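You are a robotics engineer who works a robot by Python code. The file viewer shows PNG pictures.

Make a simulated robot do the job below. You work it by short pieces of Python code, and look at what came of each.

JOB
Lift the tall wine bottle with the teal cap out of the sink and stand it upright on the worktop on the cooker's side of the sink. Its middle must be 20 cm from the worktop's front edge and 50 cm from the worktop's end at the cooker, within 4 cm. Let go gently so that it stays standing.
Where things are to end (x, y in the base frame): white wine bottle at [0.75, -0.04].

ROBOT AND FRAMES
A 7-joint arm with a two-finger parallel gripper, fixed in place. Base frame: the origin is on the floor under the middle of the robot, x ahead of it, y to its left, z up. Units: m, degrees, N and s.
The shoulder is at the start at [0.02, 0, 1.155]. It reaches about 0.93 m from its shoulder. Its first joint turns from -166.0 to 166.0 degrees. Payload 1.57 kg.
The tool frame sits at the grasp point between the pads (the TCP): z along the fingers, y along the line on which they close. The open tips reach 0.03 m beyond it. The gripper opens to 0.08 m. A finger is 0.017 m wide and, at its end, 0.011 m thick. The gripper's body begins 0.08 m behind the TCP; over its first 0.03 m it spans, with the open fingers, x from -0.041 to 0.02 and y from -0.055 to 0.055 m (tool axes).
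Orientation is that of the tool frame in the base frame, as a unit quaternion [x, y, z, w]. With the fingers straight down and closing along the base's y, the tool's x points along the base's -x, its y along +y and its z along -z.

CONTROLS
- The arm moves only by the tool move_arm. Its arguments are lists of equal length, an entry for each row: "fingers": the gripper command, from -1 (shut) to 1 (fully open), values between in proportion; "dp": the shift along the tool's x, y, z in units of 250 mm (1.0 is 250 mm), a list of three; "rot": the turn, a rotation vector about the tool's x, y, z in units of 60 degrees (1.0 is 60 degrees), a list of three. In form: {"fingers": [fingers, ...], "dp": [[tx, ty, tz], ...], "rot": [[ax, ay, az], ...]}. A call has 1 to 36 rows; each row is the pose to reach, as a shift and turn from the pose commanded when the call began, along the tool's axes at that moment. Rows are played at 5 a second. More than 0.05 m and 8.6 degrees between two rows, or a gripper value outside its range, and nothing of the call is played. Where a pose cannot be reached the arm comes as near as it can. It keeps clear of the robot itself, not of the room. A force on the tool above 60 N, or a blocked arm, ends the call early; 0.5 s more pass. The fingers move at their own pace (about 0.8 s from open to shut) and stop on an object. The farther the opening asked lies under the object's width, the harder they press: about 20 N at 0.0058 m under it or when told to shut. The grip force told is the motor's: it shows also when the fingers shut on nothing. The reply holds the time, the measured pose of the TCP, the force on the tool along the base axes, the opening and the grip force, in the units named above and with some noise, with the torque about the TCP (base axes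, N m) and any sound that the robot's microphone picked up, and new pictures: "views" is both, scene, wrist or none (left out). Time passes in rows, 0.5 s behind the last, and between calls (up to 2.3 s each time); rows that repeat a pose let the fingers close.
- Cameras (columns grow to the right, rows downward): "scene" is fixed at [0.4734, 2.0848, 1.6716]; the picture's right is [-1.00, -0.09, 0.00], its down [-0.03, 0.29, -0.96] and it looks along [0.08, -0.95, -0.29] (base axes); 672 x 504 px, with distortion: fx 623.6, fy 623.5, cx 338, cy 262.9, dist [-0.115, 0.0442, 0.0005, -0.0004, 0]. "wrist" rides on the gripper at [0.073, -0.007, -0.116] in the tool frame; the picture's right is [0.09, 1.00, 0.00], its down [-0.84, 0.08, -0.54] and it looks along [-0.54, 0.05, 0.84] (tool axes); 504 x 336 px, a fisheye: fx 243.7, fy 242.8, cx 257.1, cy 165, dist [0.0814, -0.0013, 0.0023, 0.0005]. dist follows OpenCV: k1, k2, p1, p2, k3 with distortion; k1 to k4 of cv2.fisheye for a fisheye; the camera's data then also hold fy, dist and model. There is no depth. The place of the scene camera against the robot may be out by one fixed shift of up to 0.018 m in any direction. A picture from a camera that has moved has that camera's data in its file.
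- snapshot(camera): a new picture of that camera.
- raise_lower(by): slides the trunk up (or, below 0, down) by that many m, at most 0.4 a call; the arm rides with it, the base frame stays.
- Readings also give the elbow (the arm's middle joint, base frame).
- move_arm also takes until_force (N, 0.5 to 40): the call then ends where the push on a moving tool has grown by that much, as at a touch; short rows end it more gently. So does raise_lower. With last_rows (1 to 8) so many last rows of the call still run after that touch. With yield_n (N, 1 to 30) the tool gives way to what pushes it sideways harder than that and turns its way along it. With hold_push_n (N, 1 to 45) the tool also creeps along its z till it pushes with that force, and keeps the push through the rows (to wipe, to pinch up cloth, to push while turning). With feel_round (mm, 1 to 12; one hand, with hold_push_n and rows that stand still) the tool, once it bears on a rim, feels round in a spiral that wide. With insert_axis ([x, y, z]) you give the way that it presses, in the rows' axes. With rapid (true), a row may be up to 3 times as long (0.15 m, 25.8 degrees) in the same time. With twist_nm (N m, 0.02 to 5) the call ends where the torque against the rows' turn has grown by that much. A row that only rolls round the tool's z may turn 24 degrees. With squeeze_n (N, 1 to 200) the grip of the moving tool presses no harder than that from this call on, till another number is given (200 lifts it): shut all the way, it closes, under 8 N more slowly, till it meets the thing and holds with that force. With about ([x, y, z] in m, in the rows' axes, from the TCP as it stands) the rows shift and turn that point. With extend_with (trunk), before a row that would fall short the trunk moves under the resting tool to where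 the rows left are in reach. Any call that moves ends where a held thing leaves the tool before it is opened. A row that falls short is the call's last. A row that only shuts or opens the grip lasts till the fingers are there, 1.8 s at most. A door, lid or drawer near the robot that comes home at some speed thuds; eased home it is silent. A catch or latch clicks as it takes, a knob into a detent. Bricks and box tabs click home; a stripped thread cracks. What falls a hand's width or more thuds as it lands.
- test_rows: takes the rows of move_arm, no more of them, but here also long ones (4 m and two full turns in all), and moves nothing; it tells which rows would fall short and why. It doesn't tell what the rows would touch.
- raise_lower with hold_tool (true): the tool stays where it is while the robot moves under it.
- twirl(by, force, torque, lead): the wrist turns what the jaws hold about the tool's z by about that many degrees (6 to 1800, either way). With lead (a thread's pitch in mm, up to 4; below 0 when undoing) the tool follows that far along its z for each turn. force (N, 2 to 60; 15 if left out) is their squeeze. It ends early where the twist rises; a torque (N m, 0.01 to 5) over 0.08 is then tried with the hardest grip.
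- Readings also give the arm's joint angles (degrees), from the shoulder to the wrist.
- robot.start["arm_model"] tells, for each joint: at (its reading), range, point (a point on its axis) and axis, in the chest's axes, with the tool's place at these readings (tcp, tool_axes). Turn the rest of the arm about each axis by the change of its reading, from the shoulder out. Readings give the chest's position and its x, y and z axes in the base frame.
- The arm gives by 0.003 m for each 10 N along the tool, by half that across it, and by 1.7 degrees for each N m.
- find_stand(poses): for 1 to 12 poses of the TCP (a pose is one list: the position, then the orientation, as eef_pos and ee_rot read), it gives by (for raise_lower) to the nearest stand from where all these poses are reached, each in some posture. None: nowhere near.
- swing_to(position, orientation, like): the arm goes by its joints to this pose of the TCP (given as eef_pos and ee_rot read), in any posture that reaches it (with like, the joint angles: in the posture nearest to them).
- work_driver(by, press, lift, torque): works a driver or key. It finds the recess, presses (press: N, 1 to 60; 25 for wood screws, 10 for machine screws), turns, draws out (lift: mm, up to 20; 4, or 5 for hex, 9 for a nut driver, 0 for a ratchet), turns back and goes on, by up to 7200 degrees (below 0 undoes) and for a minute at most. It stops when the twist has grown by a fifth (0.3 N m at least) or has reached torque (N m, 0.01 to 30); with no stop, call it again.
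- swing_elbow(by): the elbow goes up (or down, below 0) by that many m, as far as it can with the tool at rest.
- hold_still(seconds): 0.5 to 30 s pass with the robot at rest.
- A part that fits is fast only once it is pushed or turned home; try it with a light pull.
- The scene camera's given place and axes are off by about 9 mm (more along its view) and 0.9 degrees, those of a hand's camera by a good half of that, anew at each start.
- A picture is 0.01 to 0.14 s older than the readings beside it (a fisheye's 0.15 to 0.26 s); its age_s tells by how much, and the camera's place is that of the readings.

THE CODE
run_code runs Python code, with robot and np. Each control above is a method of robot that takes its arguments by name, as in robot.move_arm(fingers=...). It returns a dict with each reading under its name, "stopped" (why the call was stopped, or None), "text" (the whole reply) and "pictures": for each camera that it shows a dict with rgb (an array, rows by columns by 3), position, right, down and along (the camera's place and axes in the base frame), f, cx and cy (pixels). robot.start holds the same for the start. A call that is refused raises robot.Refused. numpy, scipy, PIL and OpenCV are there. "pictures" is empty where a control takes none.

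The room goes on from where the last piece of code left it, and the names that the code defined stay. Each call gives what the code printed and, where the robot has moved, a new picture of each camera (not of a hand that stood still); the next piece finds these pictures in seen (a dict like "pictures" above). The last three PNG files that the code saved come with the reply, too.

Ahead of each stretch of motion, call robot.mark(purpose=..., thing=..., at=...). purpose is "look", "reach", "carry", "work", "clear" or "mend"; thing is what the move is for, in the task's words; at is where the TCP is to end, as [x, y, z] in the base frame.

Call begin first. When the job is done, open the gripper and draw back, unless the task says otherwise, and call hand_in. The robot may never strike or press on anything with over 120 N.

Request:
begin()

```text
The code runs in /workdir/runs/start0.
t: 0.0
eef_pos: [0.3887, 0.0121, 1.1884]
ee_rot: [0.0, 1.0, 0.001, 0.0]
contact_force: [-0.4, -0.2, 0.0]
moment: [0.0, -0.01, 0.01]
grip_width: 0.0801
grasp_force: 0.1
joint angles: [2.4, 1.1, 4.3, 111.5, -0.1, 67.4, 1.9]
elbow: [0.0592, 0.0008, 1.5169]
trunk travel left (down, up): [-0.335, 0.145]
chest position: [-0.0006, -0.0011, 1.1551]
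chest axes: [[1.0, 0.0, 0.0], [0.0, 1.0, 0.0], [0.0, 0.0, 1.0]]
at 0 s; pictures: scene, wrist
```

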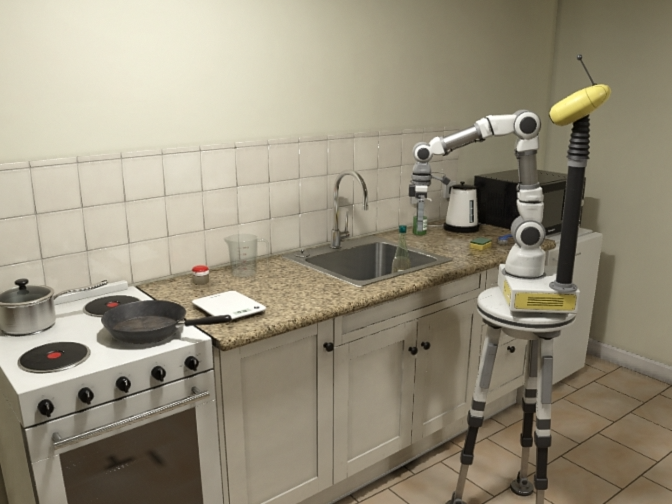

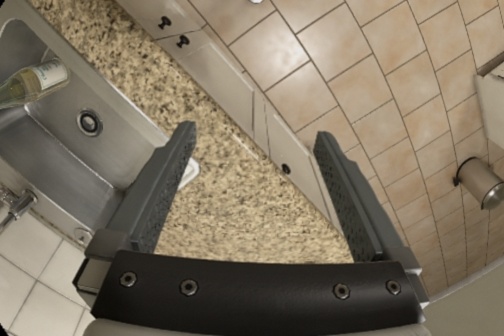

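```python
import numpy as np, cv2
from PIL import Image
print(robot.start.keys())
for k,v in robot.start.items():
    if k!='pictures': print(k, v)
for n,p in robot.start['pictures'].items():
    print(n,{k:v for k,v in p.items() if k!='rgb'})
S0=robot.start['pictures']['scene']; W0=robot.start['pictures']['wrist']
Image.fromarray(S0['rgb']).crop((270,150,520,320)).resize((1250,850),Image.LANCZOS).save('a.png')
Image.fromarray(W0['rgb']).resize((1512,1008),Image.LANCZOS).save('b.png')
Image.fromarray(S0['rgb']).resize((1344,1008),Image.LANCZOS).save('c.png')
```

```text
dict_keys(['stopped', 'text', 't', 'eef_pos', 'ee_rot', 'contact_force', 'moment', 'grip_width', 'grasp_force', 'joint angles', 'elbow', 'trunk travel left (down, up)', 'chest position', 'chest axes', 'pictures', 'arm_model'])
stopped None
text t: 0.0
eef_pos: [0.3887, 0.0121, 1.1884]
ee_rot: [0.0, 1.0, 0.001, 0.0]
contact_force: [-0.4, -0.2, 0.0]
moment: [0.0, -0.01, 0.01]
grip_width: 0.0801
grasp_force: 0.1
joint angles: [2.4, 1.1, 4.3, 111.5, -0.1, 67.4, 1.9]
elbow: [0.0592, 0.0008, 1.5169]
trunk travel left (down, up): [-0.335, 0.145]
chest position: [-0.0006, -0.0011, 1.1551]
chest axes: [[1.0, 0.0, 0.0], [0.0, 1.0, 0.0], [0.0, 0.0, 1.0]]
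t 0.0
eef_pos [0.3887, 0.0121, 1.1884]
ee_rot [0.0, 1.0, 0.001, 0.0]
contact_force [-0.4, -0.2, 0.0]
moment [0.0, -0.01, 0.01]
grip_width 0.0801
grasp_force 0.1
joint angles [2.4, 1.1, 4.3, 111.5, -0.1, 67.4, 1.9]
elbow [0.0592, 0.0008, 1.5169]
trunk travel left (down, up) [-0.335, 0.145]
chest position [-0.0006, -0.0011, 1.1551]
chest axes [[1.0, 0.0, 0.0], [0.0, 1.0, 0.0], [0.0, 0.0, 1.0]]
arm_model {'at': [2.38, 1.06, 4.25, 111.53, -0.09, 67.41, 1.91], 'range': [[-164.0, 164.0], [-84.0, 118.0], [-147.0, 147.0], [2.0, 147.0], [-164.0, 164.0], [-115.0, 115.0], [-172.0, 172.0]], 'point': [[0.02, 0.0, -0.14], [0.02, 0.0, 0.0], [0.022, -0.0001, 0.108], [0.0608, 0.0008, 0.3593], [0.1743, 0.0046, 0.3491], [0.3877, 0.0117, 0.2603], [0.3877, 0.0116, 0.1903]], 'axis': [[0.0, 0.0, -1.0], [0.0415, 0.9991, 0.0], [0.0185, -0.0008, 0.9998], [-0.0327, 0.9995, 0.0014], [0.9228, 0.0307, -0.3841], [-0.0333, 0.9994, -0.0001], [0.0, -0.0001, -1.0]], 'slides': [False, False, False, False, False, False, False], 'tcp': [0.3877, 0.0116, 0.0353], 'tool_axes': [[-1.0, 0.0001, 0.0], [0.0001, 1.0, -0.0001], [0.0, -0.0001, -1.0]]}
scene {'position': array([0.4734, 2.0848, 1.6716]), 'right': array([-0.9961, -0.0878,  0.    ]), 'down': array([-0.0255,  0.2897, -0.9568]), 'along': array([ 0.084 , -0.9531, -0.2909]), 'f': 623.6, 'cx': 338.0, 'cy': 262.9, 'fy': 623.5, 'dist': array([-0.115 ,  0.0442,  0.0005, -0.0004,  0.    ]), 'model': 'radial', 'age_s': 0.093}
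wrist {'position': array([0.3148, 0.0045, 1.3066]), 'right': array([-9.190e-02,  9.958e-01,  7.000e-04]), 'down': array([0.8366, 0.0769, 0.5423]), 'along': array([ 0.54  ,  0.0504, -0.8402]), 'f': 243.7, 'cx': 257.1, 'cy': 165.0, 'fy': 242.8, 'dist': array([ 0.0814, -0.0013,  0.0023,  0.0005]), 'model': 'fisheye', 'age_s': 0.164}
at 0 s; pictures: a.png, b.png, c.png
```

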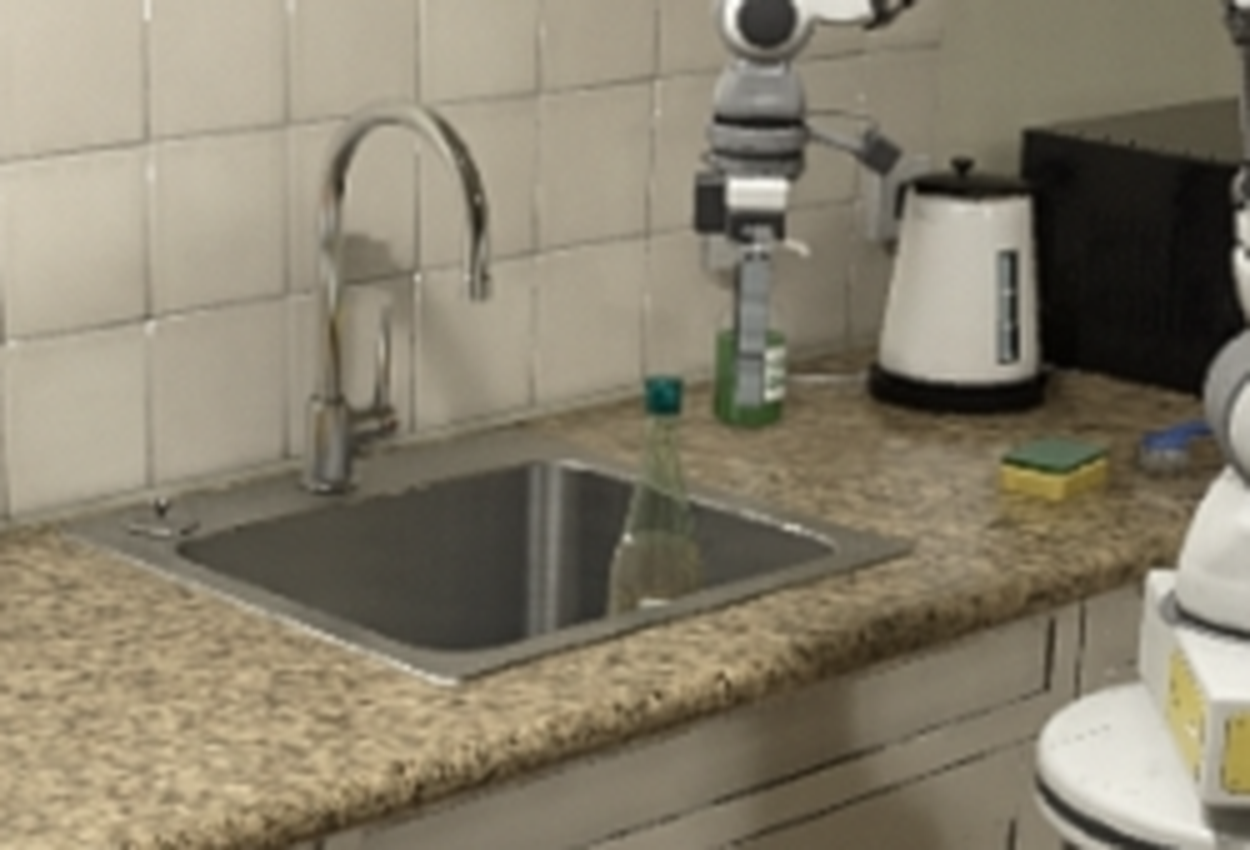

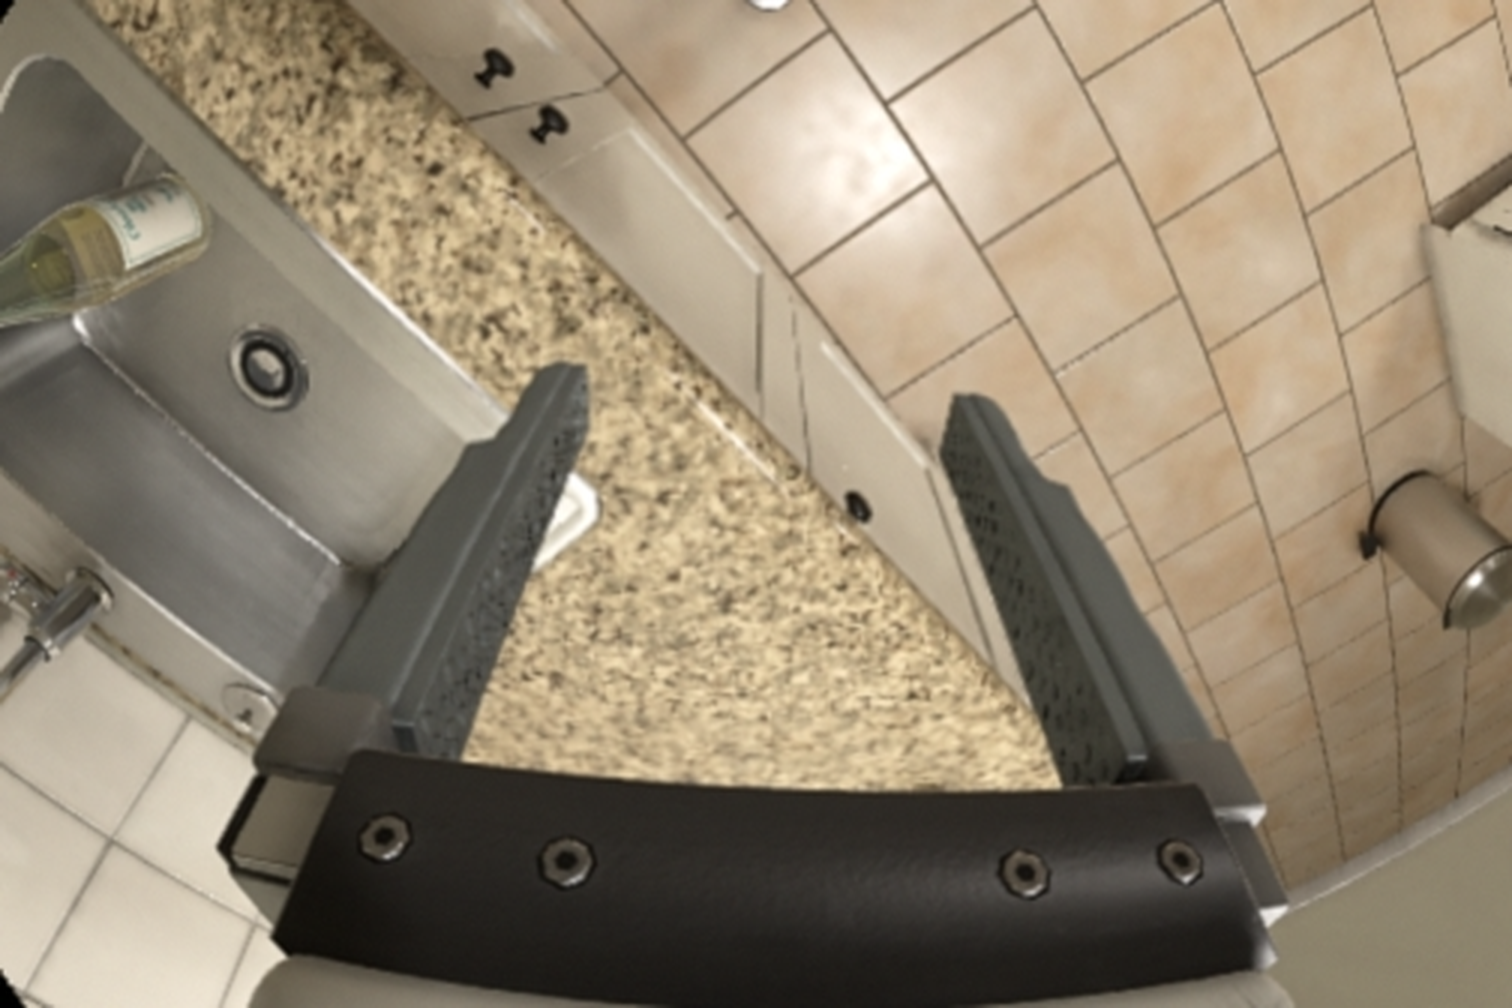

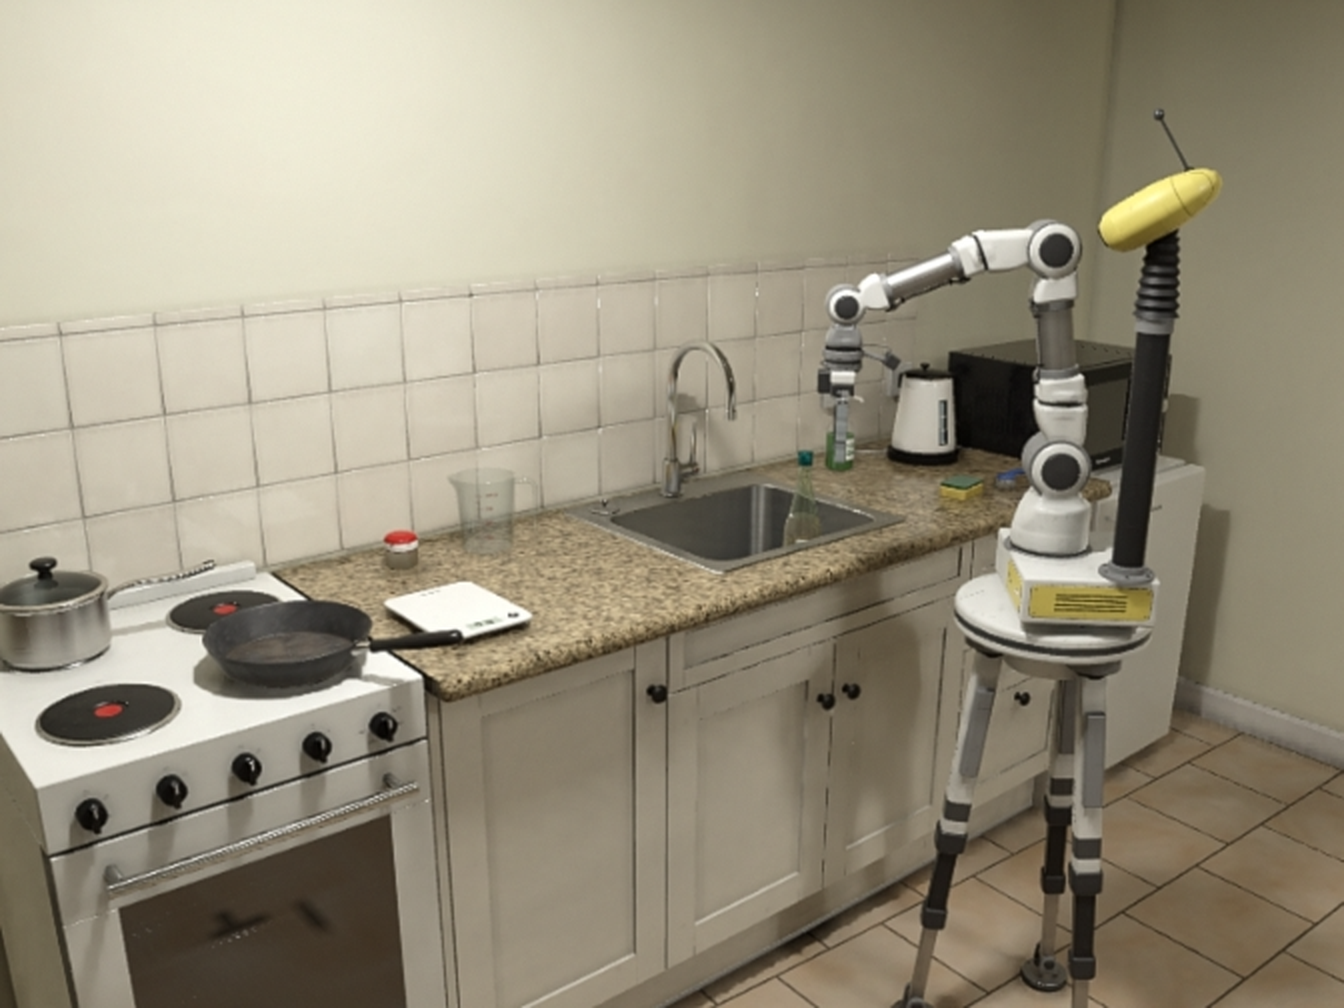

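```python
def K(p): return np.array([[p['f'],0,p['cx']],[0,p.get('fy',p['f']),p['cy']],[0,0,1.]])
def Rm(p): return np.array([p['right'],p['down'],p['along']]).T
def ray(p,u,v):
    pt=np.array([[[u,v]]],float)
    if p['model']=='fisheye': n=cv2.fisheye.undistortPoints(pt,K(p),np.array(p['dist'],float))[0,0]
    else: n=cv2.undistortPoints(pt,K(p),np.array(p['dist'],float))[0,0]
    d=Rm(p)@np.array([n[0],n[1],1]); return np.array(p['position'],float),d/np.linalg.norm(d)
def proj(p,X):
    X=np.atleast_2d(X).astype(float); c=(X-p['position'])@Rm(p)
    if p['model']=='fisheye':
        r=np.hypot(c[:,0],c[:,1]); th=np.arctan2(r,c[:,2]); k=p['dist']
        td=th*(1+k[0]*th**2+k[1]*th**4+k[2]*th**6+k[3]*th**8)
        return np.c_[p['cx']+p['f']*td*c[:,0]/r,p['cy']+p['fy']*td*c[:,1]/r]
    return cv2.projectPoints(c,np.zeros(3),np.zeros(3),K(p),np.array(p['dist'],float))[0][:,0]
def onz(p,u,v,z):
    o,d=ray(p,u,v); return o+d*(z-o[2])/d[2]
def tri(*obs):
    A=np.zeros((3,3));b=np.zeros(3);rs=[ray(*o) for o in obs]
    for o,d in rs:
        M=np.eye(3)-np.outer(d,d);A+=M;b+=M@o
    X=np.linalg.solve(A,b)
    return X,[float(np.linalg.norm(np.cross(X-o,d))) for o,d in rs]
np.set_printoptions(precision=4,suppress=True)
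def a2s(x,y): return (270+(x+.5)/5-.5,150+(y+.5)/5-.5)
def b2w(x,y): return ((x+.5)/3-.5,(y+.5)/3-.5)
def c2s(x,y): return ((x+.5)/2-.5,(y+.5)/2-.5)
print('plug',tri((S0,*a2s(163,527)),(W0,*b2w(250,708))))
print('tapbase',tri((S0,*a2s(328,485)),(W0,*b2w(88,590))))
print('knob1',tri((S0,*c2s(658,693)),(W0,*b2w(860,508))))
print('knob2',tri((S0,*c2s(828,701)),(W0,*b2w(553,122))))
print('knob3',tri((S0,*c2s(853,690)),(W0,*b2w(498,63))))
for z in (0.88,0.9,0.92):
    print(z)
    for n,q in dict(cornerF=c2s(440,685),cornerB=c2s(275,572),edge=c2s(980,523),sinkFL=a2s(452,684),sinkFR=a2s(915,546),sinkBL=a2s(60,527),sinkBR=a2s(525,420),scale1=c2s(531,617),scale2=c2s(468,585),jug=c2s(488,548)).items(): print(n,onz(S0,*q,z))
    print('w edge',onz(W0,*b2w(330,0),z),onz(W0,*b2w(1020,700),z))
print(proj(S0,[0.75,-0.04,0.9]),proj(W0,[0.75,-0.04,0.9]),proj(S0,robot.start['eef_pos']))
```

```text
plug (array([ 0.8474, -0.4435,  0.9269]), [0.004541015993359861, 0.004541015993359843])
tapbase (array([ 0.7183, -0.5779,  0.9304]), [0.004443772615741455, 0.004443772615741669])
knob1 (array([0.6747, 0.1161, 0.7649]), [0.005251994033265937, 0.005251994033266013])
knob2 (array([ 0.3728, -0.1865,  0.6248]), [0.00042239709439043354, 0.0004223970943904944])
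knob3 (array([ 0.3207, -0.2367,  0.6277]), [0.00018402200420989837, 0.0001840220042099604])
0.88
cornerF [0.9918 0.3625 0.88  ]
cornerB [ 1.4617 -0.1319  0.88  ]
edge [ 0.034  -0.5932  0.88  ]
sinkFL [ 0.5893 -0.2037  0.88  ]
sinkFR [ 0.1962 -0.6169  0.88  ]
sinkBL [ 0.9689 -0.6096  0.88  ]
sinkBR [ 0.5593 -1.0439  0.88  ]
scale1 [0.9093 0.0615 0.88  ]
scale2 [ 1.0619 -0.0933  0.88  ]
jug [ 1.0769 -0.3209  0.88  ]
w edge [ 0.2776 -0.2503  0.88  ] [0.7874 0.2728 0.88  ]
0.9
cornerF [0.9787 0.406  0.9   ]
cornerB [ 1.4368 -0.0759  0.9   ]
edge [ 0.0451 -0.5255  0.9   ]
sinkFL [ 0.5864 -0.1459  0.9   ]
sinkFR [ 0.2032 -0.5487  0.9   ]
sinkBL [ 0.9564 -0.5415  0.9   ]
sinkBR [ 0.5572 -0.9648  0.9   ]
scale1 [0.8983 0.1126 0.9   ]
scale2 [ 1.047  -0.0382  0.9   ]
jug [ 1.0616 -0.2601  0.9   ]
w edge [ 0.2794 -0.2384  0.9   ] [0.7653 0.2602 0.9   ]
0.92
cornerF [0.9656 0.4496 0.92  ]
cornerB [ 1.4118 -0.0199  0.92  ]
edge [ 0.0562 -0.4579  0.92  ]
sinkFL [ 0.5835 -0.0881  0.92  ]
sinkFR [ 0.2102 -0.4804  0.92  ]
sinkBL [ 0.9439 -0.4734  0.92  ]
sinkBR [ 0.555  -0.8858  0.92  ]
scale1 [0.8873 0.1638 0.92  ]
scale2 [1.0322 0.0168 0.92  ]
jug [ 1.0464 -0.1993  0.92  ]
w edge [ 0.2811 -0.2264  0.92  ] [0.7431 0.2476 0.92  ]
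[[313.5995 294.6172]] [[221.9173 223.0812]] [[416.5601 222.8045]]
at 0 s; pictures: none, as the robot has not moved
```

```python
def avg(cam,n=6):
    ps=[robot.snapshot(camera=cam)['pictures'][cam] for _ in range(n)]
    p=dict(ps[-1]); p['rgb']=np.mean([q['rgb'].astype(float) for q in ps],0).round().astype(np.uint8)
    for k in('position','right','down','along'): p[k]=np.mean([q[k] for q in ps],0)
    return p
def crop(p,box,s,name,pts=None):
    im=np.array(Image.fromarray(p['rgb']).crop(box).resize(((box[2]-box[0])*s,(box[3]-box[1])*s),Image.BICUBIC))
    if pts is not None:
        for u,v in proj(p,pts): cv2.circle(im,(int(round((u-box[0]+.5)*s-.5)),int(round((v-box[1]+.5)*s-.5))),2,(255,0,0),-1)
    Image.fromarray(im).save(name)
    return lambda x,y:(box[0]+(x+.5)/s-.5,box[1]+(y+.5)/s-.5)
S1=avg('scene'); W1=avg('wrist')
fa=crop(S1,(375,205,445,285),12,'a.png')
fb=crop(W1,(0,30,120,150),8,'b.png')
e=np.array(robot.start['eef_pos'])
fc=crop(S1,(395,100,565,260),6,'c.png',np.array([e+[0,0.045,-0.03],e+[0,-0.045,-0.03],[0.3877,0.0117,1.4154],[0.3877,0.0517,1.4154],[0.0592,0.0008,1.5150],[0.0592,0.0508,1.5150],[0.02,0,1.155],[0.02,0.06,1.155],W1['position']]))
```

```text
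at 0 s; pictures: a.png, b.png, c.png
```

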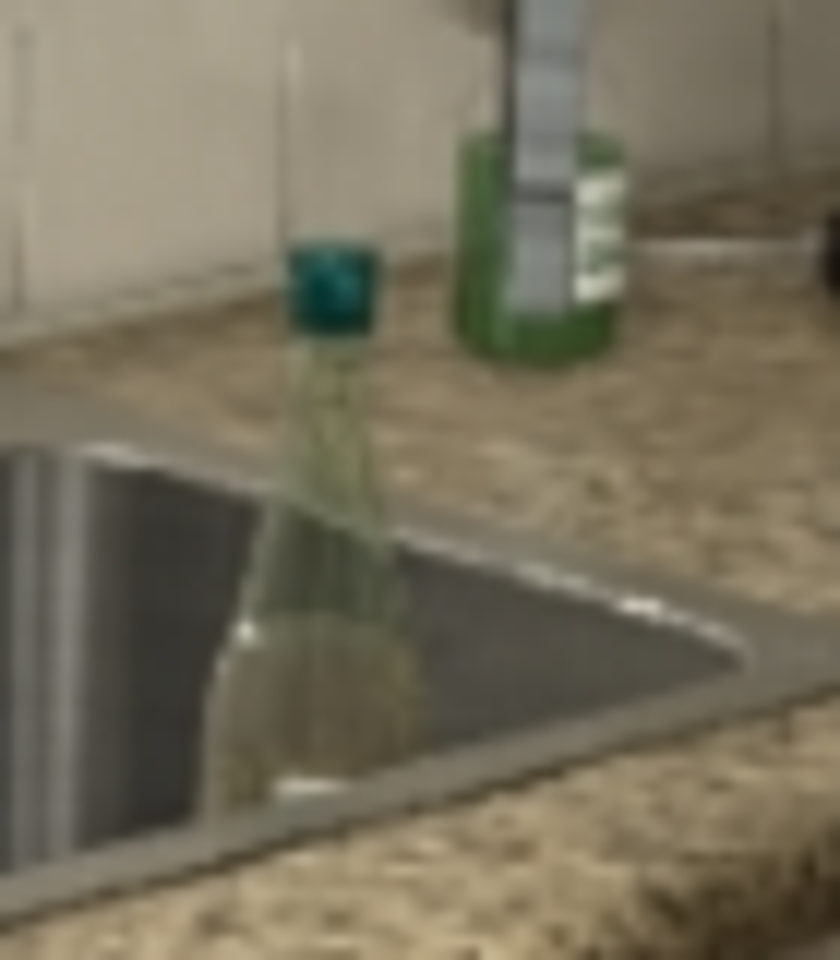

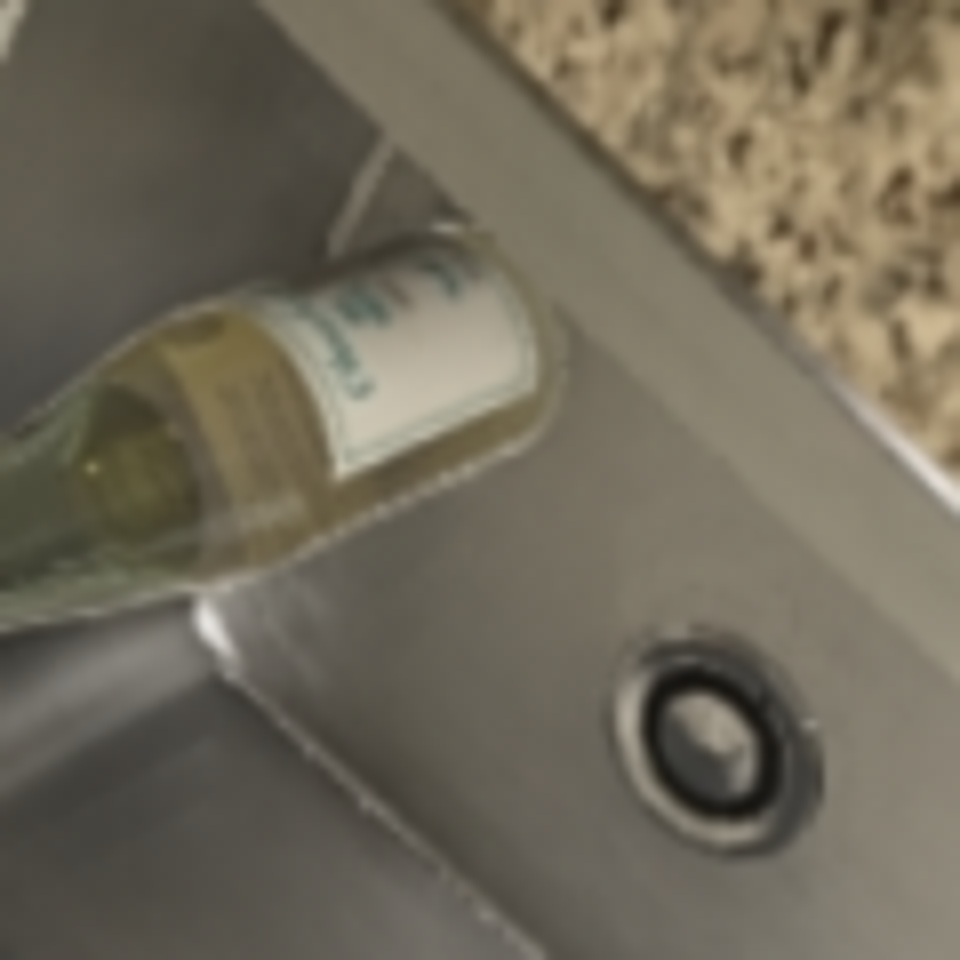

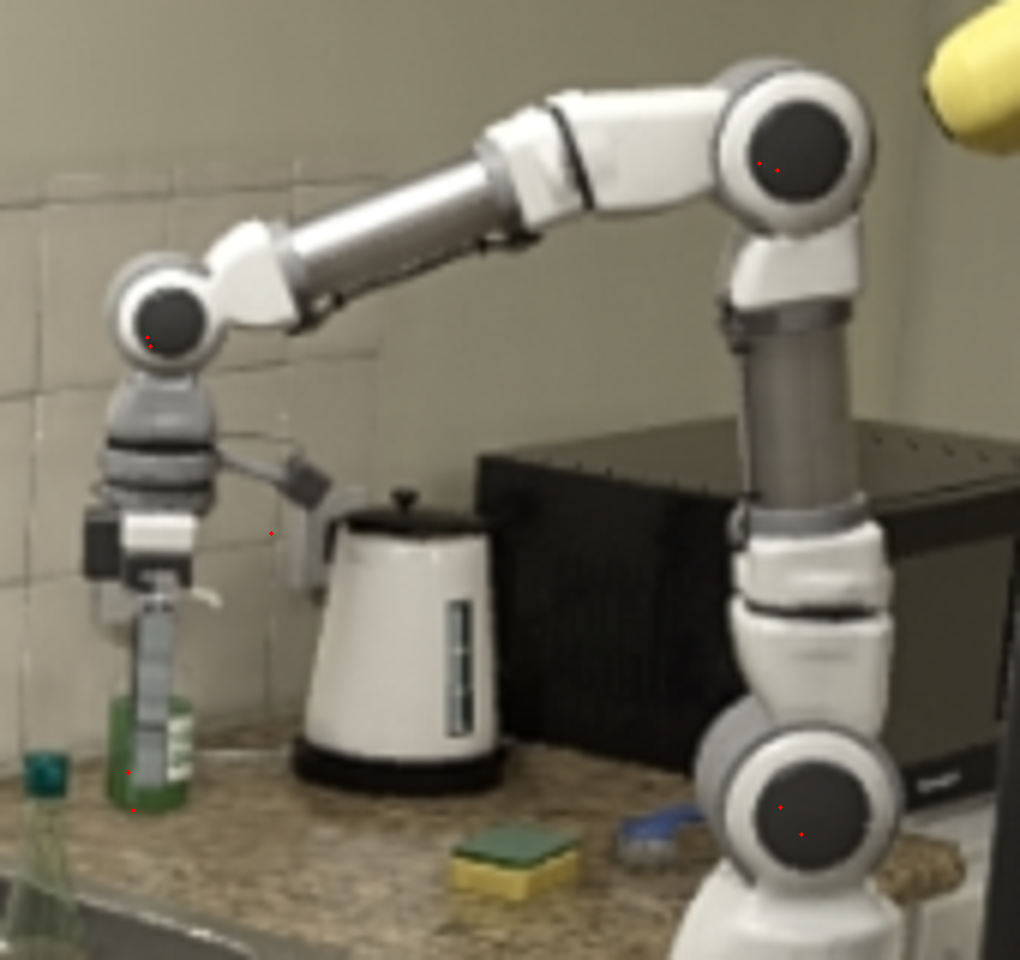

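```python
from scipy.spatial.transform import Rotation as Ro, Slerp
from scipy.optimize import least_squares
def adj(p,x):
    q=dict(p);R=Ro.from_rotvec(x[:3]).as_matrix()
    for k in('right','down','along'): q[k]=R@p[k]
    q['position']=p['position']+x[3:6]; return q
P=np.array([e+[0,0.048,-0.03],[0.3877,0.0517,1.4154],[0.058,0.056,1.5155],[0.0225,0.06,1.155]])
U=np.array([fc(149,786),fc(170,321),fc(800,150),fc(812,816)])
r=least_squares(lambda x:np.r_[(proj(adj(S1,x),P)-U).ravel()/0.5,x[:3]/0.012,x[3:]/0.01],np.zeros(6)); xs=r.x; print(xs,r.fun)
S=adj(S1,xs)
print('plug',tri((S,*a2s(163,527)),(W1,*b2w(250,708))))
print('tapbase',tri((S,*a2s(328,485)),(W1,*b2w(88,590))))
print('sinkFL',tri((S,*a2s(452,684)),(W1,*b2w(600,505))))
print('knob1',tri((S,*c2s(658,693)),(W1,*b2w(860,508))))
print('knob2',tri((S,*c2s(828,701)),(W1,*b2w(553,122))))
print('knob3',tri((S,*c2s(853,690)),(W1,*b2w(498,63))))
def az(p,u,v):
    o,d=ray(p,u,v);return np.arctan2(d[1],d[0])
a1=[az(W1,*fb(*q)) for q in[(230,295),(420,235),(290,555),(500,455)]];print(np.degrees(a1))
a2=[az(S,*fa(*q)) for q in[(289,290),(377,290),(205,740),(425,720)]];print(np.degrees(a2))
A=np.mean(a1);B=np.mean(a2[:2])
t=np.linalg.solve(np.array([[np.cos(A),-np.cos(B)],[np.sin(A),-np.sin(B)]]),(S['position']-W1['position'])[:2])
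bxy=W1['position'][:2]+t[0]*np.array([np.cos(A),np.sin(A)]);print('bottle',bxy,t,'diam',t[0]*(np.mean(a1[2:])-np.mean(a1[:2])),t[1]*(a2[2]-a2[3]),'cap',t[1]*(a2[0]-a2[1]))
for q in[(333,252),(332,328),(330,420),(328,480),(320,640),(315,740)]:
    o,d=ray(S,*fa(*q));print(q,o+d*t[1]/np.hypot(*d[:2]))
o,d=ray(W1,*fb(558,330));print('base',o+d*(t[0]-0.038)/np.hypot(*d[:2]))
```

```text
[ 0.0053  0.0062  0.0051  0.0011  0.0039 -0.0024] [-0.2339  0.4603 -0.2939  0.2694  0.6543 -0.0295 -0.1665 -0.6523  0.4418
  0.5201  0.4271  0.1088  0.387  -0.2401]
plug (array([ 0.8634, -0.4584,  0.9074]), [0.002045586553115625, 0.0020455865531155315])
tapbase (array([ 0.7348, -0.6051,  0.9072]), [0.0013239298206202841, 0.0013239298206202486])
sinkFL (array([ 0.5915, -0.0857,  0.9034]), [0.0002174452106061708, 0.00021744521060621])
knob1 (array([0.6826, 0.1195, 0.749 ]), [0.003161691768609445, 0.00316169176860934])
knob2 (array([ 0.3764, -0.1927,  0.6036]), [0.0014328814842377996, 0.001432881484237832])
knob3 (array([ 0.3234, -0.2446,  0.6062]), [0.0027837909649861214, 0.002783790964986079])
[-81.4207 -81.3683 -73.0374 -72.9763]
[-90.4748 -91.1633 -89.9297 -91.6758]
bottle [ 0.437  -0.5334] [0.5516 2.6223] diam 0.08075154135582581 0.07991596371564638 cap 0.03151435546784862
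(333, 252) [ 0.4375 -0.5334  1.0299]
(332, 328) [ 0.4369 -0.5334  1.0017]
(330, 420) [ 0.4364 -0.5334  0.9675]
(328, 480) [ 0.4363 -0.5334  0.945 ]
(320, 640) [ 0.4371 -0.5334  0.8844]
(315, 740) [ 0.4376 -0.5334  0.8462]
base [ 0.4354 -0.4948  0.7192]
at 0 s; pictures: none, as the robot has not moved
```

```python
def ori(yaw,tilt):
    a,t=np.radians([yaw,tilt])
    z=np.array([np.cos(a)*np.cos(t),np.sin(a)*np.cos(t),-np.sin(t)]); y=np.array([-np.sin(a),np.cos(a),0])
    return Ro.from_matrix(np.array([np.cross(y,z),y,z]).T)
cmd=[np.array(robot.start['eef_pos']),Ro.from_quat(robot.start['ee_rot'])]
def rows(poses,f):
    p0,R0=cmd
    if np.isscalar(f): f=[f]*len(poses)
    return dict(fingers=[float(x) for x in f],dp=[(R0.inv().apply(p-p0)/0.25).tolist() for p,R in poses],rot=[(np.degrees((R0.inv()*R).as_rotvec())/60).tolist() for p,R in poses])
def ease(n):
    s=np.arange(1,n+1)/n; return 3*s**2-2*s**3
def bez(ctrl,s):
    c=[np.array(x,float) for x in ctrl]
    while len(c)>1: c=[a*(1-s)+b*s for a,b in zip(c,c[1:])]
    return c[0]
def path(ctrl,R1,n):
    sl=Slerp([0,1],Ro.concatenate([cmd[1],R1]))
    return [(bez([cmd[0]]+list(ctrl),s),sl(min(s,1))) for s in ease(n)]
def steps(poses):
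    ps=[tuple(cmd)]+list(poses)
    return max(np.linalg.norm(a[0]-b[0]) for a,b in zip(ps,ps[1:])),max(np.degrees((a[1].inv()*b[1]).magnitude()) for a,b in zip(ps,ps[1:]))
def go(poses,f,**kw):
    r=robot.move_arm(**rows(poses,f),**kw); print(r['text'])
    if r['stopped']: cmd[:]=[np.array(r['eef_pos']),Ro.from_quat(r['ee_rot'])]
    else: cmd[:]=[np.array(poses[-1][0]),poses[-1][1]]
    return r
Rg=ori(-52,30); G=np.array([0.437,-0.533,0.986]); zt=Rg.apply([0,0,1]); pre=G-0.11*zt
pa=path([[0.36,-0.20,1.16],pre-0.08*zt,pre],Rg,20)
print(pre,steps(pa)); print(robot.test_rows(**rows(pa,1))['text'])
print(robot.test_rows(**rows(pa+[(G,Rg),(G+[0,0,0.23],Rg),(np.array([0.52,-0.25,1.216]),ori(-27,30)),(np.array([0.75,-0.04,1.216]),ori(-3,30)),(np.array([0.75,-0.04,1.16]),ori(-3,30))],1))['text'])
o,d=ray(S,*a2s(480,298))
for y in(-0.4,-0.45,-0.5,-0.55): print(o+d*(y-o[1])/d[1])
```

```text
[ 0.3784 -0.4579  1.041 ] (np.float64(0.04230983856218798), np.float64(5.816699064843933))
every row is in reach
every row is in reach
[ 0.5906 -0.4     1.1264]
[ 0.593  -0.45    1.1155]
[ 0.5953 -0.5     1.1046]
[ 0.5976 -0.55    1.0937]
at 0 s; pictures: scene, wrist
```

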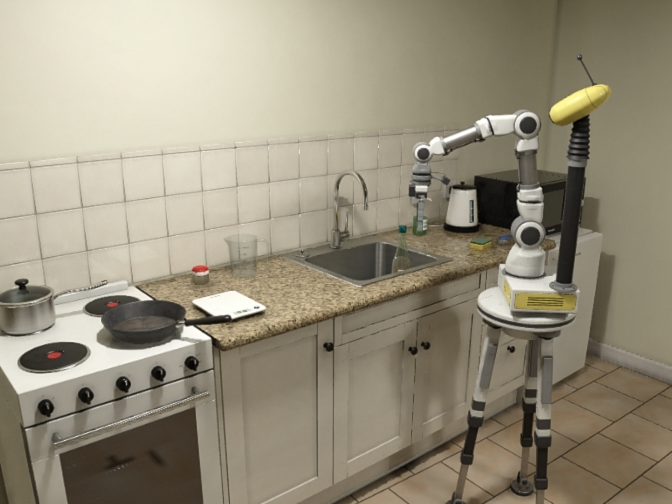

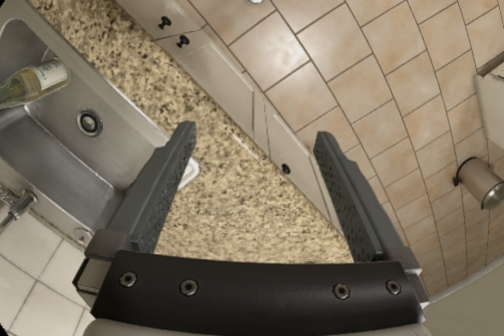

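```python
robot.mark(purpose='reach',thing='wine bottle with the teal cap',at=pre.tolist())
r=go(pa,1)
W2=avg('wrist',4); S2=adj(avg('scene',4),xs)
ax=np.array([[0.437,-0.533,z] for z in(1.03,1.002,0.986,0.95,0.9,0.85,0.8)])
fb2=crop(W2,(0,0,504,336),3,'b.png',ax)
fa2=crop(S2,(320,150,520,300),6,'a.png',np.array([pre,pre+0.03*zt+Rg.apply([0,0.045,0]),pre+0.03*zt-Rg.apply([0,0.045,0])]))
```

```text
t: 5.2
eef_pos: [0.3773, -0.4575, 1.0442]
ee_rot: [0.381, 0.777, -0.221, 0.45]
contact_force: [1.0, 0.0, -0.6]
moment: [0.01, 0.02, 0.01]
grip_width: 0.0801
grasp_force: 0.1
joint angles: [97.4, 45.6, 55.7, 124.8, 25.9, -43.3, -51.8]
elbow: [0.0175, -0.2709, 1.3925]
joints allow a turn about the tool's z of: [300.0, -300.0]
trunk travel left (down, up): [-0.335, 0.145]
chest position: [-0.0006, -0.0011, 1.1548]
chest axes: [[1.0, 0.0, -0.0001], [0.0, 1.0, 0.0], [0.0001, 0.0, 1.0]]
at 5 s; pictures: scene, wrist, b.png, a.png
```

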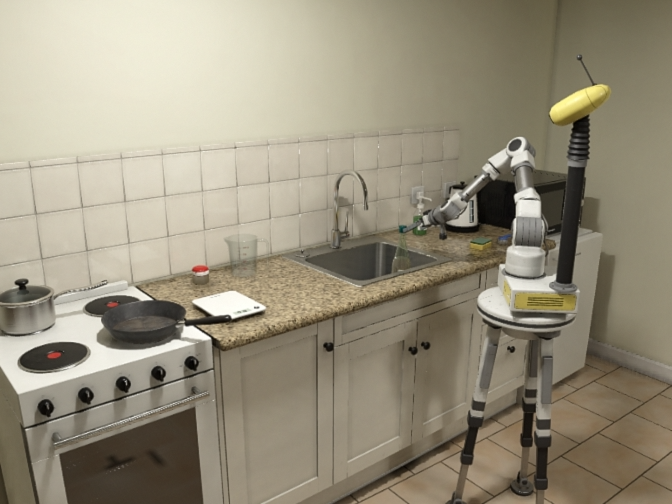

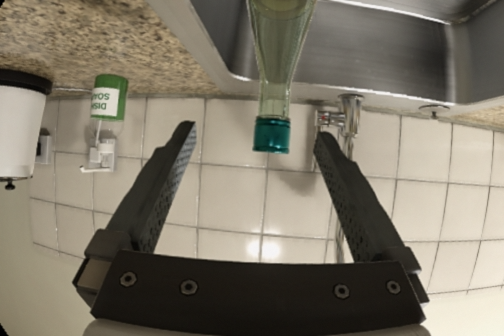

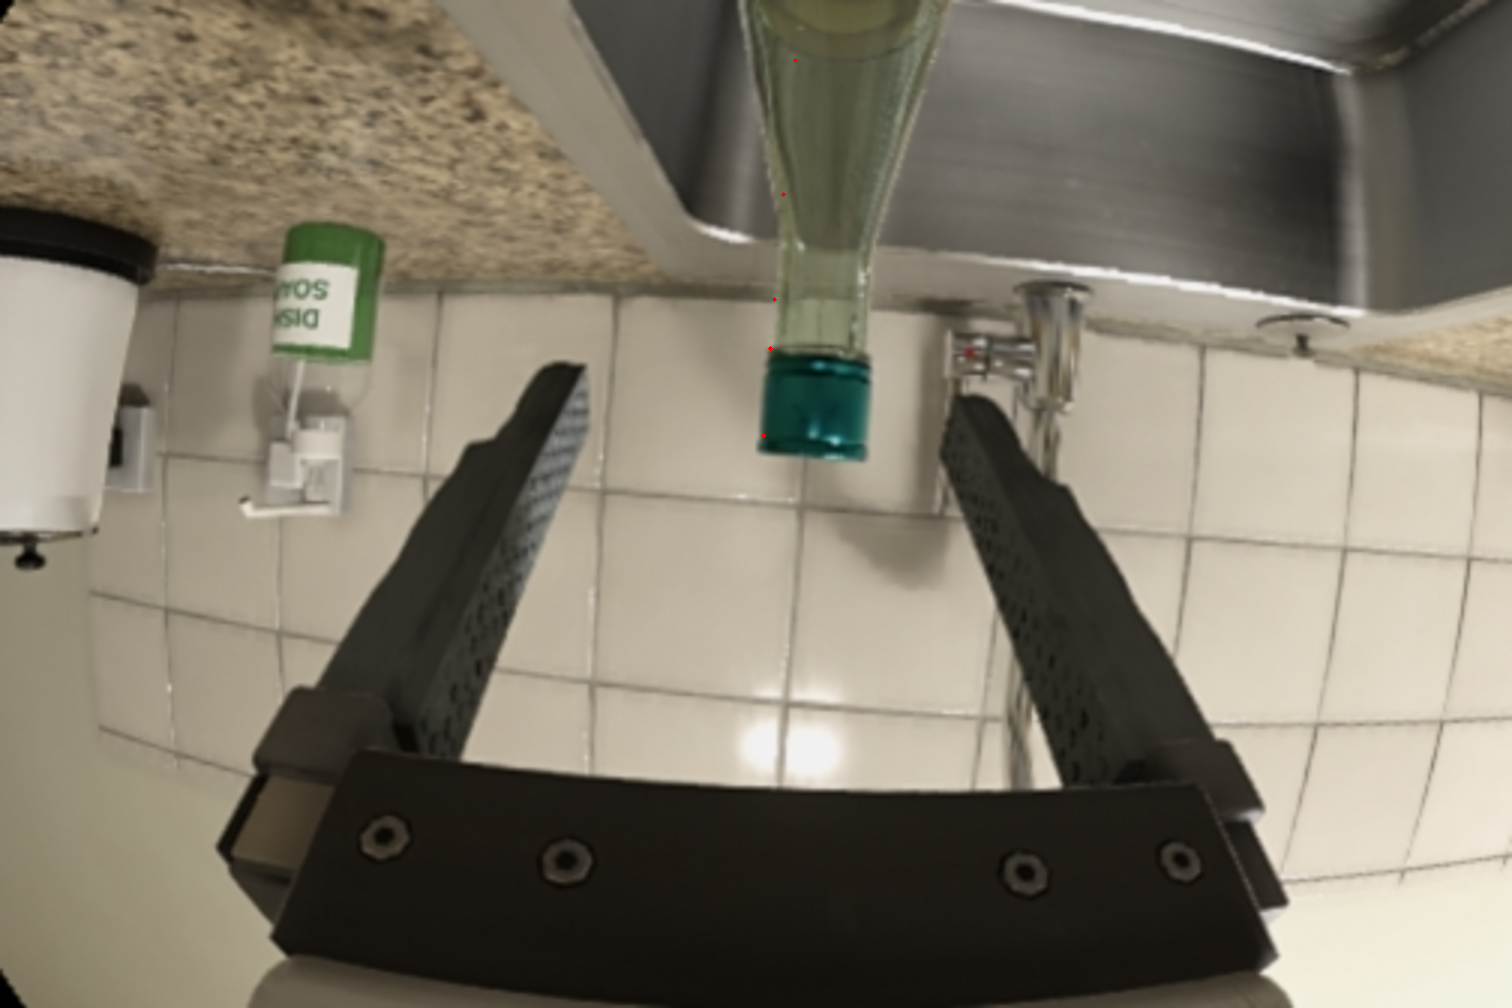

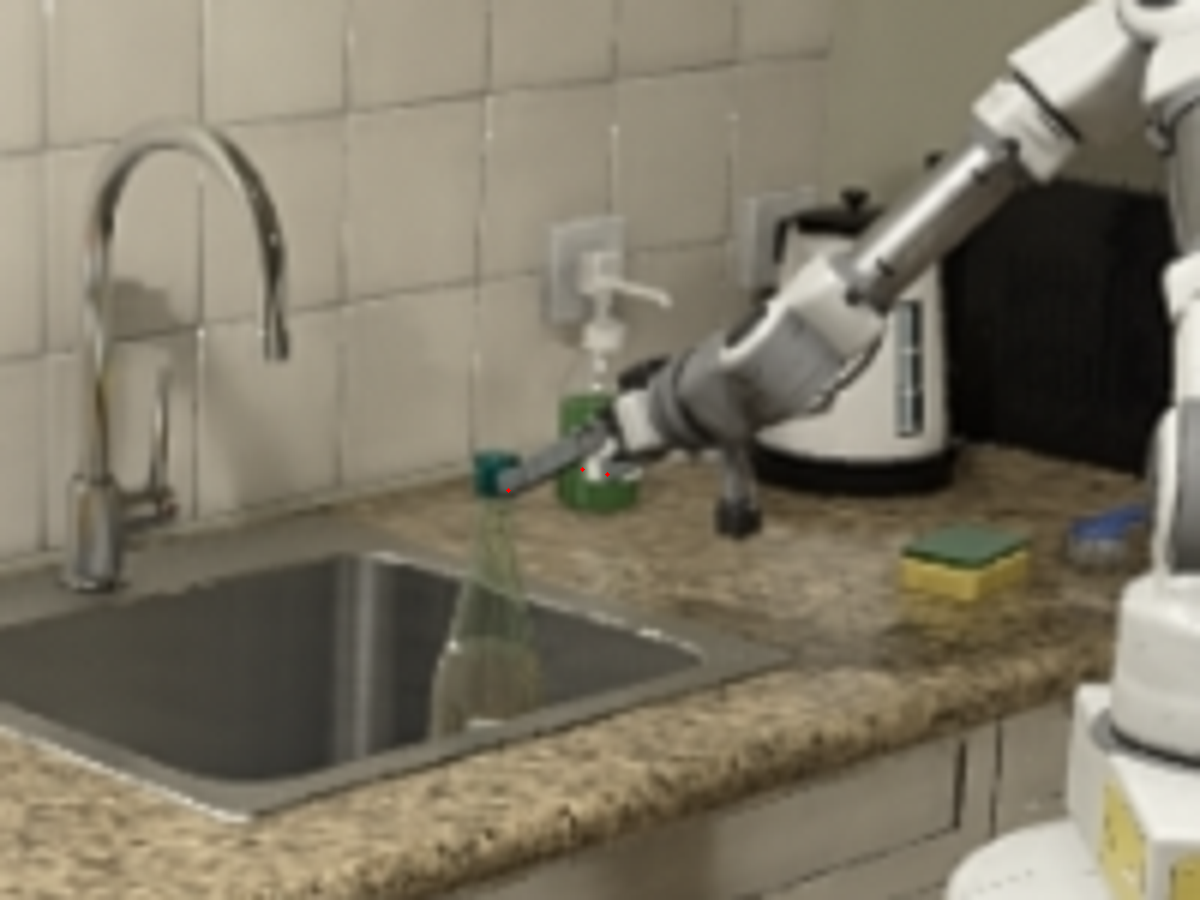

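```python
print('capmid',tri((S,*fa(333,290)),(W2,*fb2(816,407))))
print('tap',tri((S,*a2s(328,485)),(W1,*b2w(88,590)),(W2,*fb2(1053,292))),tri((W1,*b2w(88,590)),(W2,*fb2(1053,292))))
print('plug',tri((S,*a2s(163,527)),(W1,*b2w(250,708)),(W2,*fb2(1303,325))),tri((W1,*b2w(250,708)),(W2,*fb2(1303,325))))
pe=np.array(r['eef_pos']);Re=Ro.from_quat(r['ee_rot'])
print(Re.inv().apply(W2['position']-pe))
tp=np.array([pe+Re.apply([x,y,z]) for x in(-.007,.007) for y in(-.04,.04) for z in (0.03,0,-0.03,-0.05)])
fb3=crop(W2,(150,50,380,260),6,'b.png',tp)
d1=ray(W2,*fb2(763,404))[1];d2=ray(W2,*fb2(869,410))[1];ang=np.arccos(d1@d2);print(ang,0.0315/2/np.sin(ang/2),W2['position'])
```

```text
capmid (array([ 0.4374, -0.5101,  1.0213]), [0.0003490788410218266, 0.0003490788410219186])
tap (array([ 0.7335, -0.5996,  0.9083]), [0.0007434544764472047, 0.003197131959725839, 0.002525818892050515]) (array([ 0.7322, -0.5986,  0.9093]), [0.0028243313522117435, 0.0028243313522117452])
plug (array([ 0.863 , -0.4573,  0.9072]), [0.0014974373318409368, 0.002680383759443665, 0.0012957298967899824]) (array([ 0.8646, -0.458 ,  0.9073]), [0.0019191021413499233, 0.0019191021413501566])
[ 0.0737 -0.0061 -0.1153]
0.14451731704688126 0.21815675275862037 [ 0.2888 -0.3531  1.0376]
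at 5 s; pictures: b.png
```

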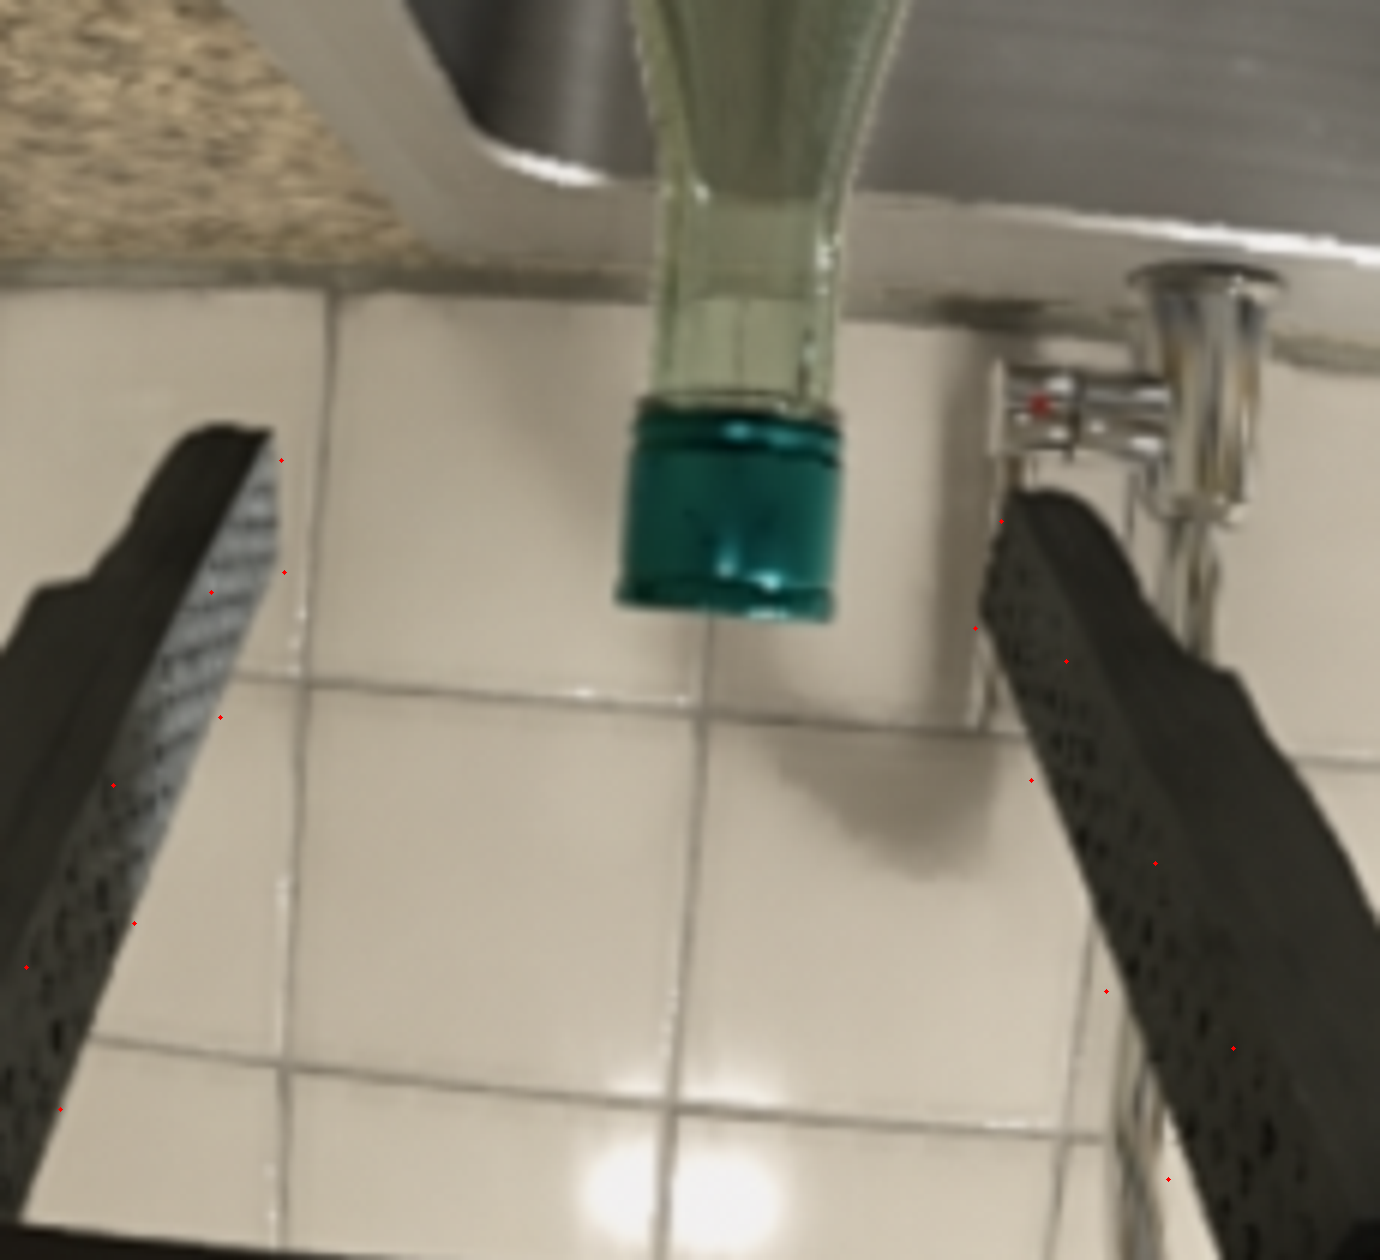

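```python
def meas(n=8):
    ps=[robot.snapshot(camera='wrist') for _ in range(n)]
    if 'eef_pos' in ps[0]: return np.mean([p['eef_pos'] for p in ps],0)
    return np.mean([p['pictures']['wrist']['position'] for p in ps],0)-cmd[1].apply([0.073,-0.007,-0.116])
m=meas();print(m,cmd[0]); cmd[0]=m
G=np.array([0.4378,-0.5106,0.990])
robot.mark(purpose='reach',thing='wine bottle with the teal cap',at=G.tolist())
pa=path([G-0.045*zt,G],Rg,7);print(steps(pa))
r=go(pa,1)
W3=avg('wrist',4)
fb3=crop(W3,(0,0,504,336),3,'b.png',np.array([G,G+[0,0,0.0175],G+[0,0,0.046],G-[0,0,0.03]]))
S3=adj(avg('scene',4),xs);fa3=crop(S3,(370,190,480,290),9,'a.png',G)
```

```text
[ 0.3786 -0.4567  1.0428] [ 0.3784 -0.4579  1.041 ]
(np.float64(0.020406870536460064), np.float64(7.95138670365879e-15))
t: 7.1
eef_pos: [0.4376, -0.5119, 0.9919]
ee_rot: [0.38, 0.777, -0.221, 0.45]
contact_force: [-0.4, 0.1, -0.3]
moment: [-0.04, 0.02, 0.02]
grip_width: 0.0801
grasp_force: 0.0
joint angles: [87.0, 57.9, 48.9, 107.6, 25.1, -41.1, -56.4]
elbow: [0.0634, -0.3114, 1.3254]
joints allow a turn about the tool's z of: [300.0, -300.0]
trunk travel left (down, up): [-0.335, 0.145]
chest position: [0.0002, -0.0001, 1.1536]
chest axes: [[1.0, 0.0, 0.0001], [0.0, 1.0, -0.0001], [-0.0001, 0.0001, 1.0]]
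at 7 s; pictures: scene, wrist, b.png, a.png
```

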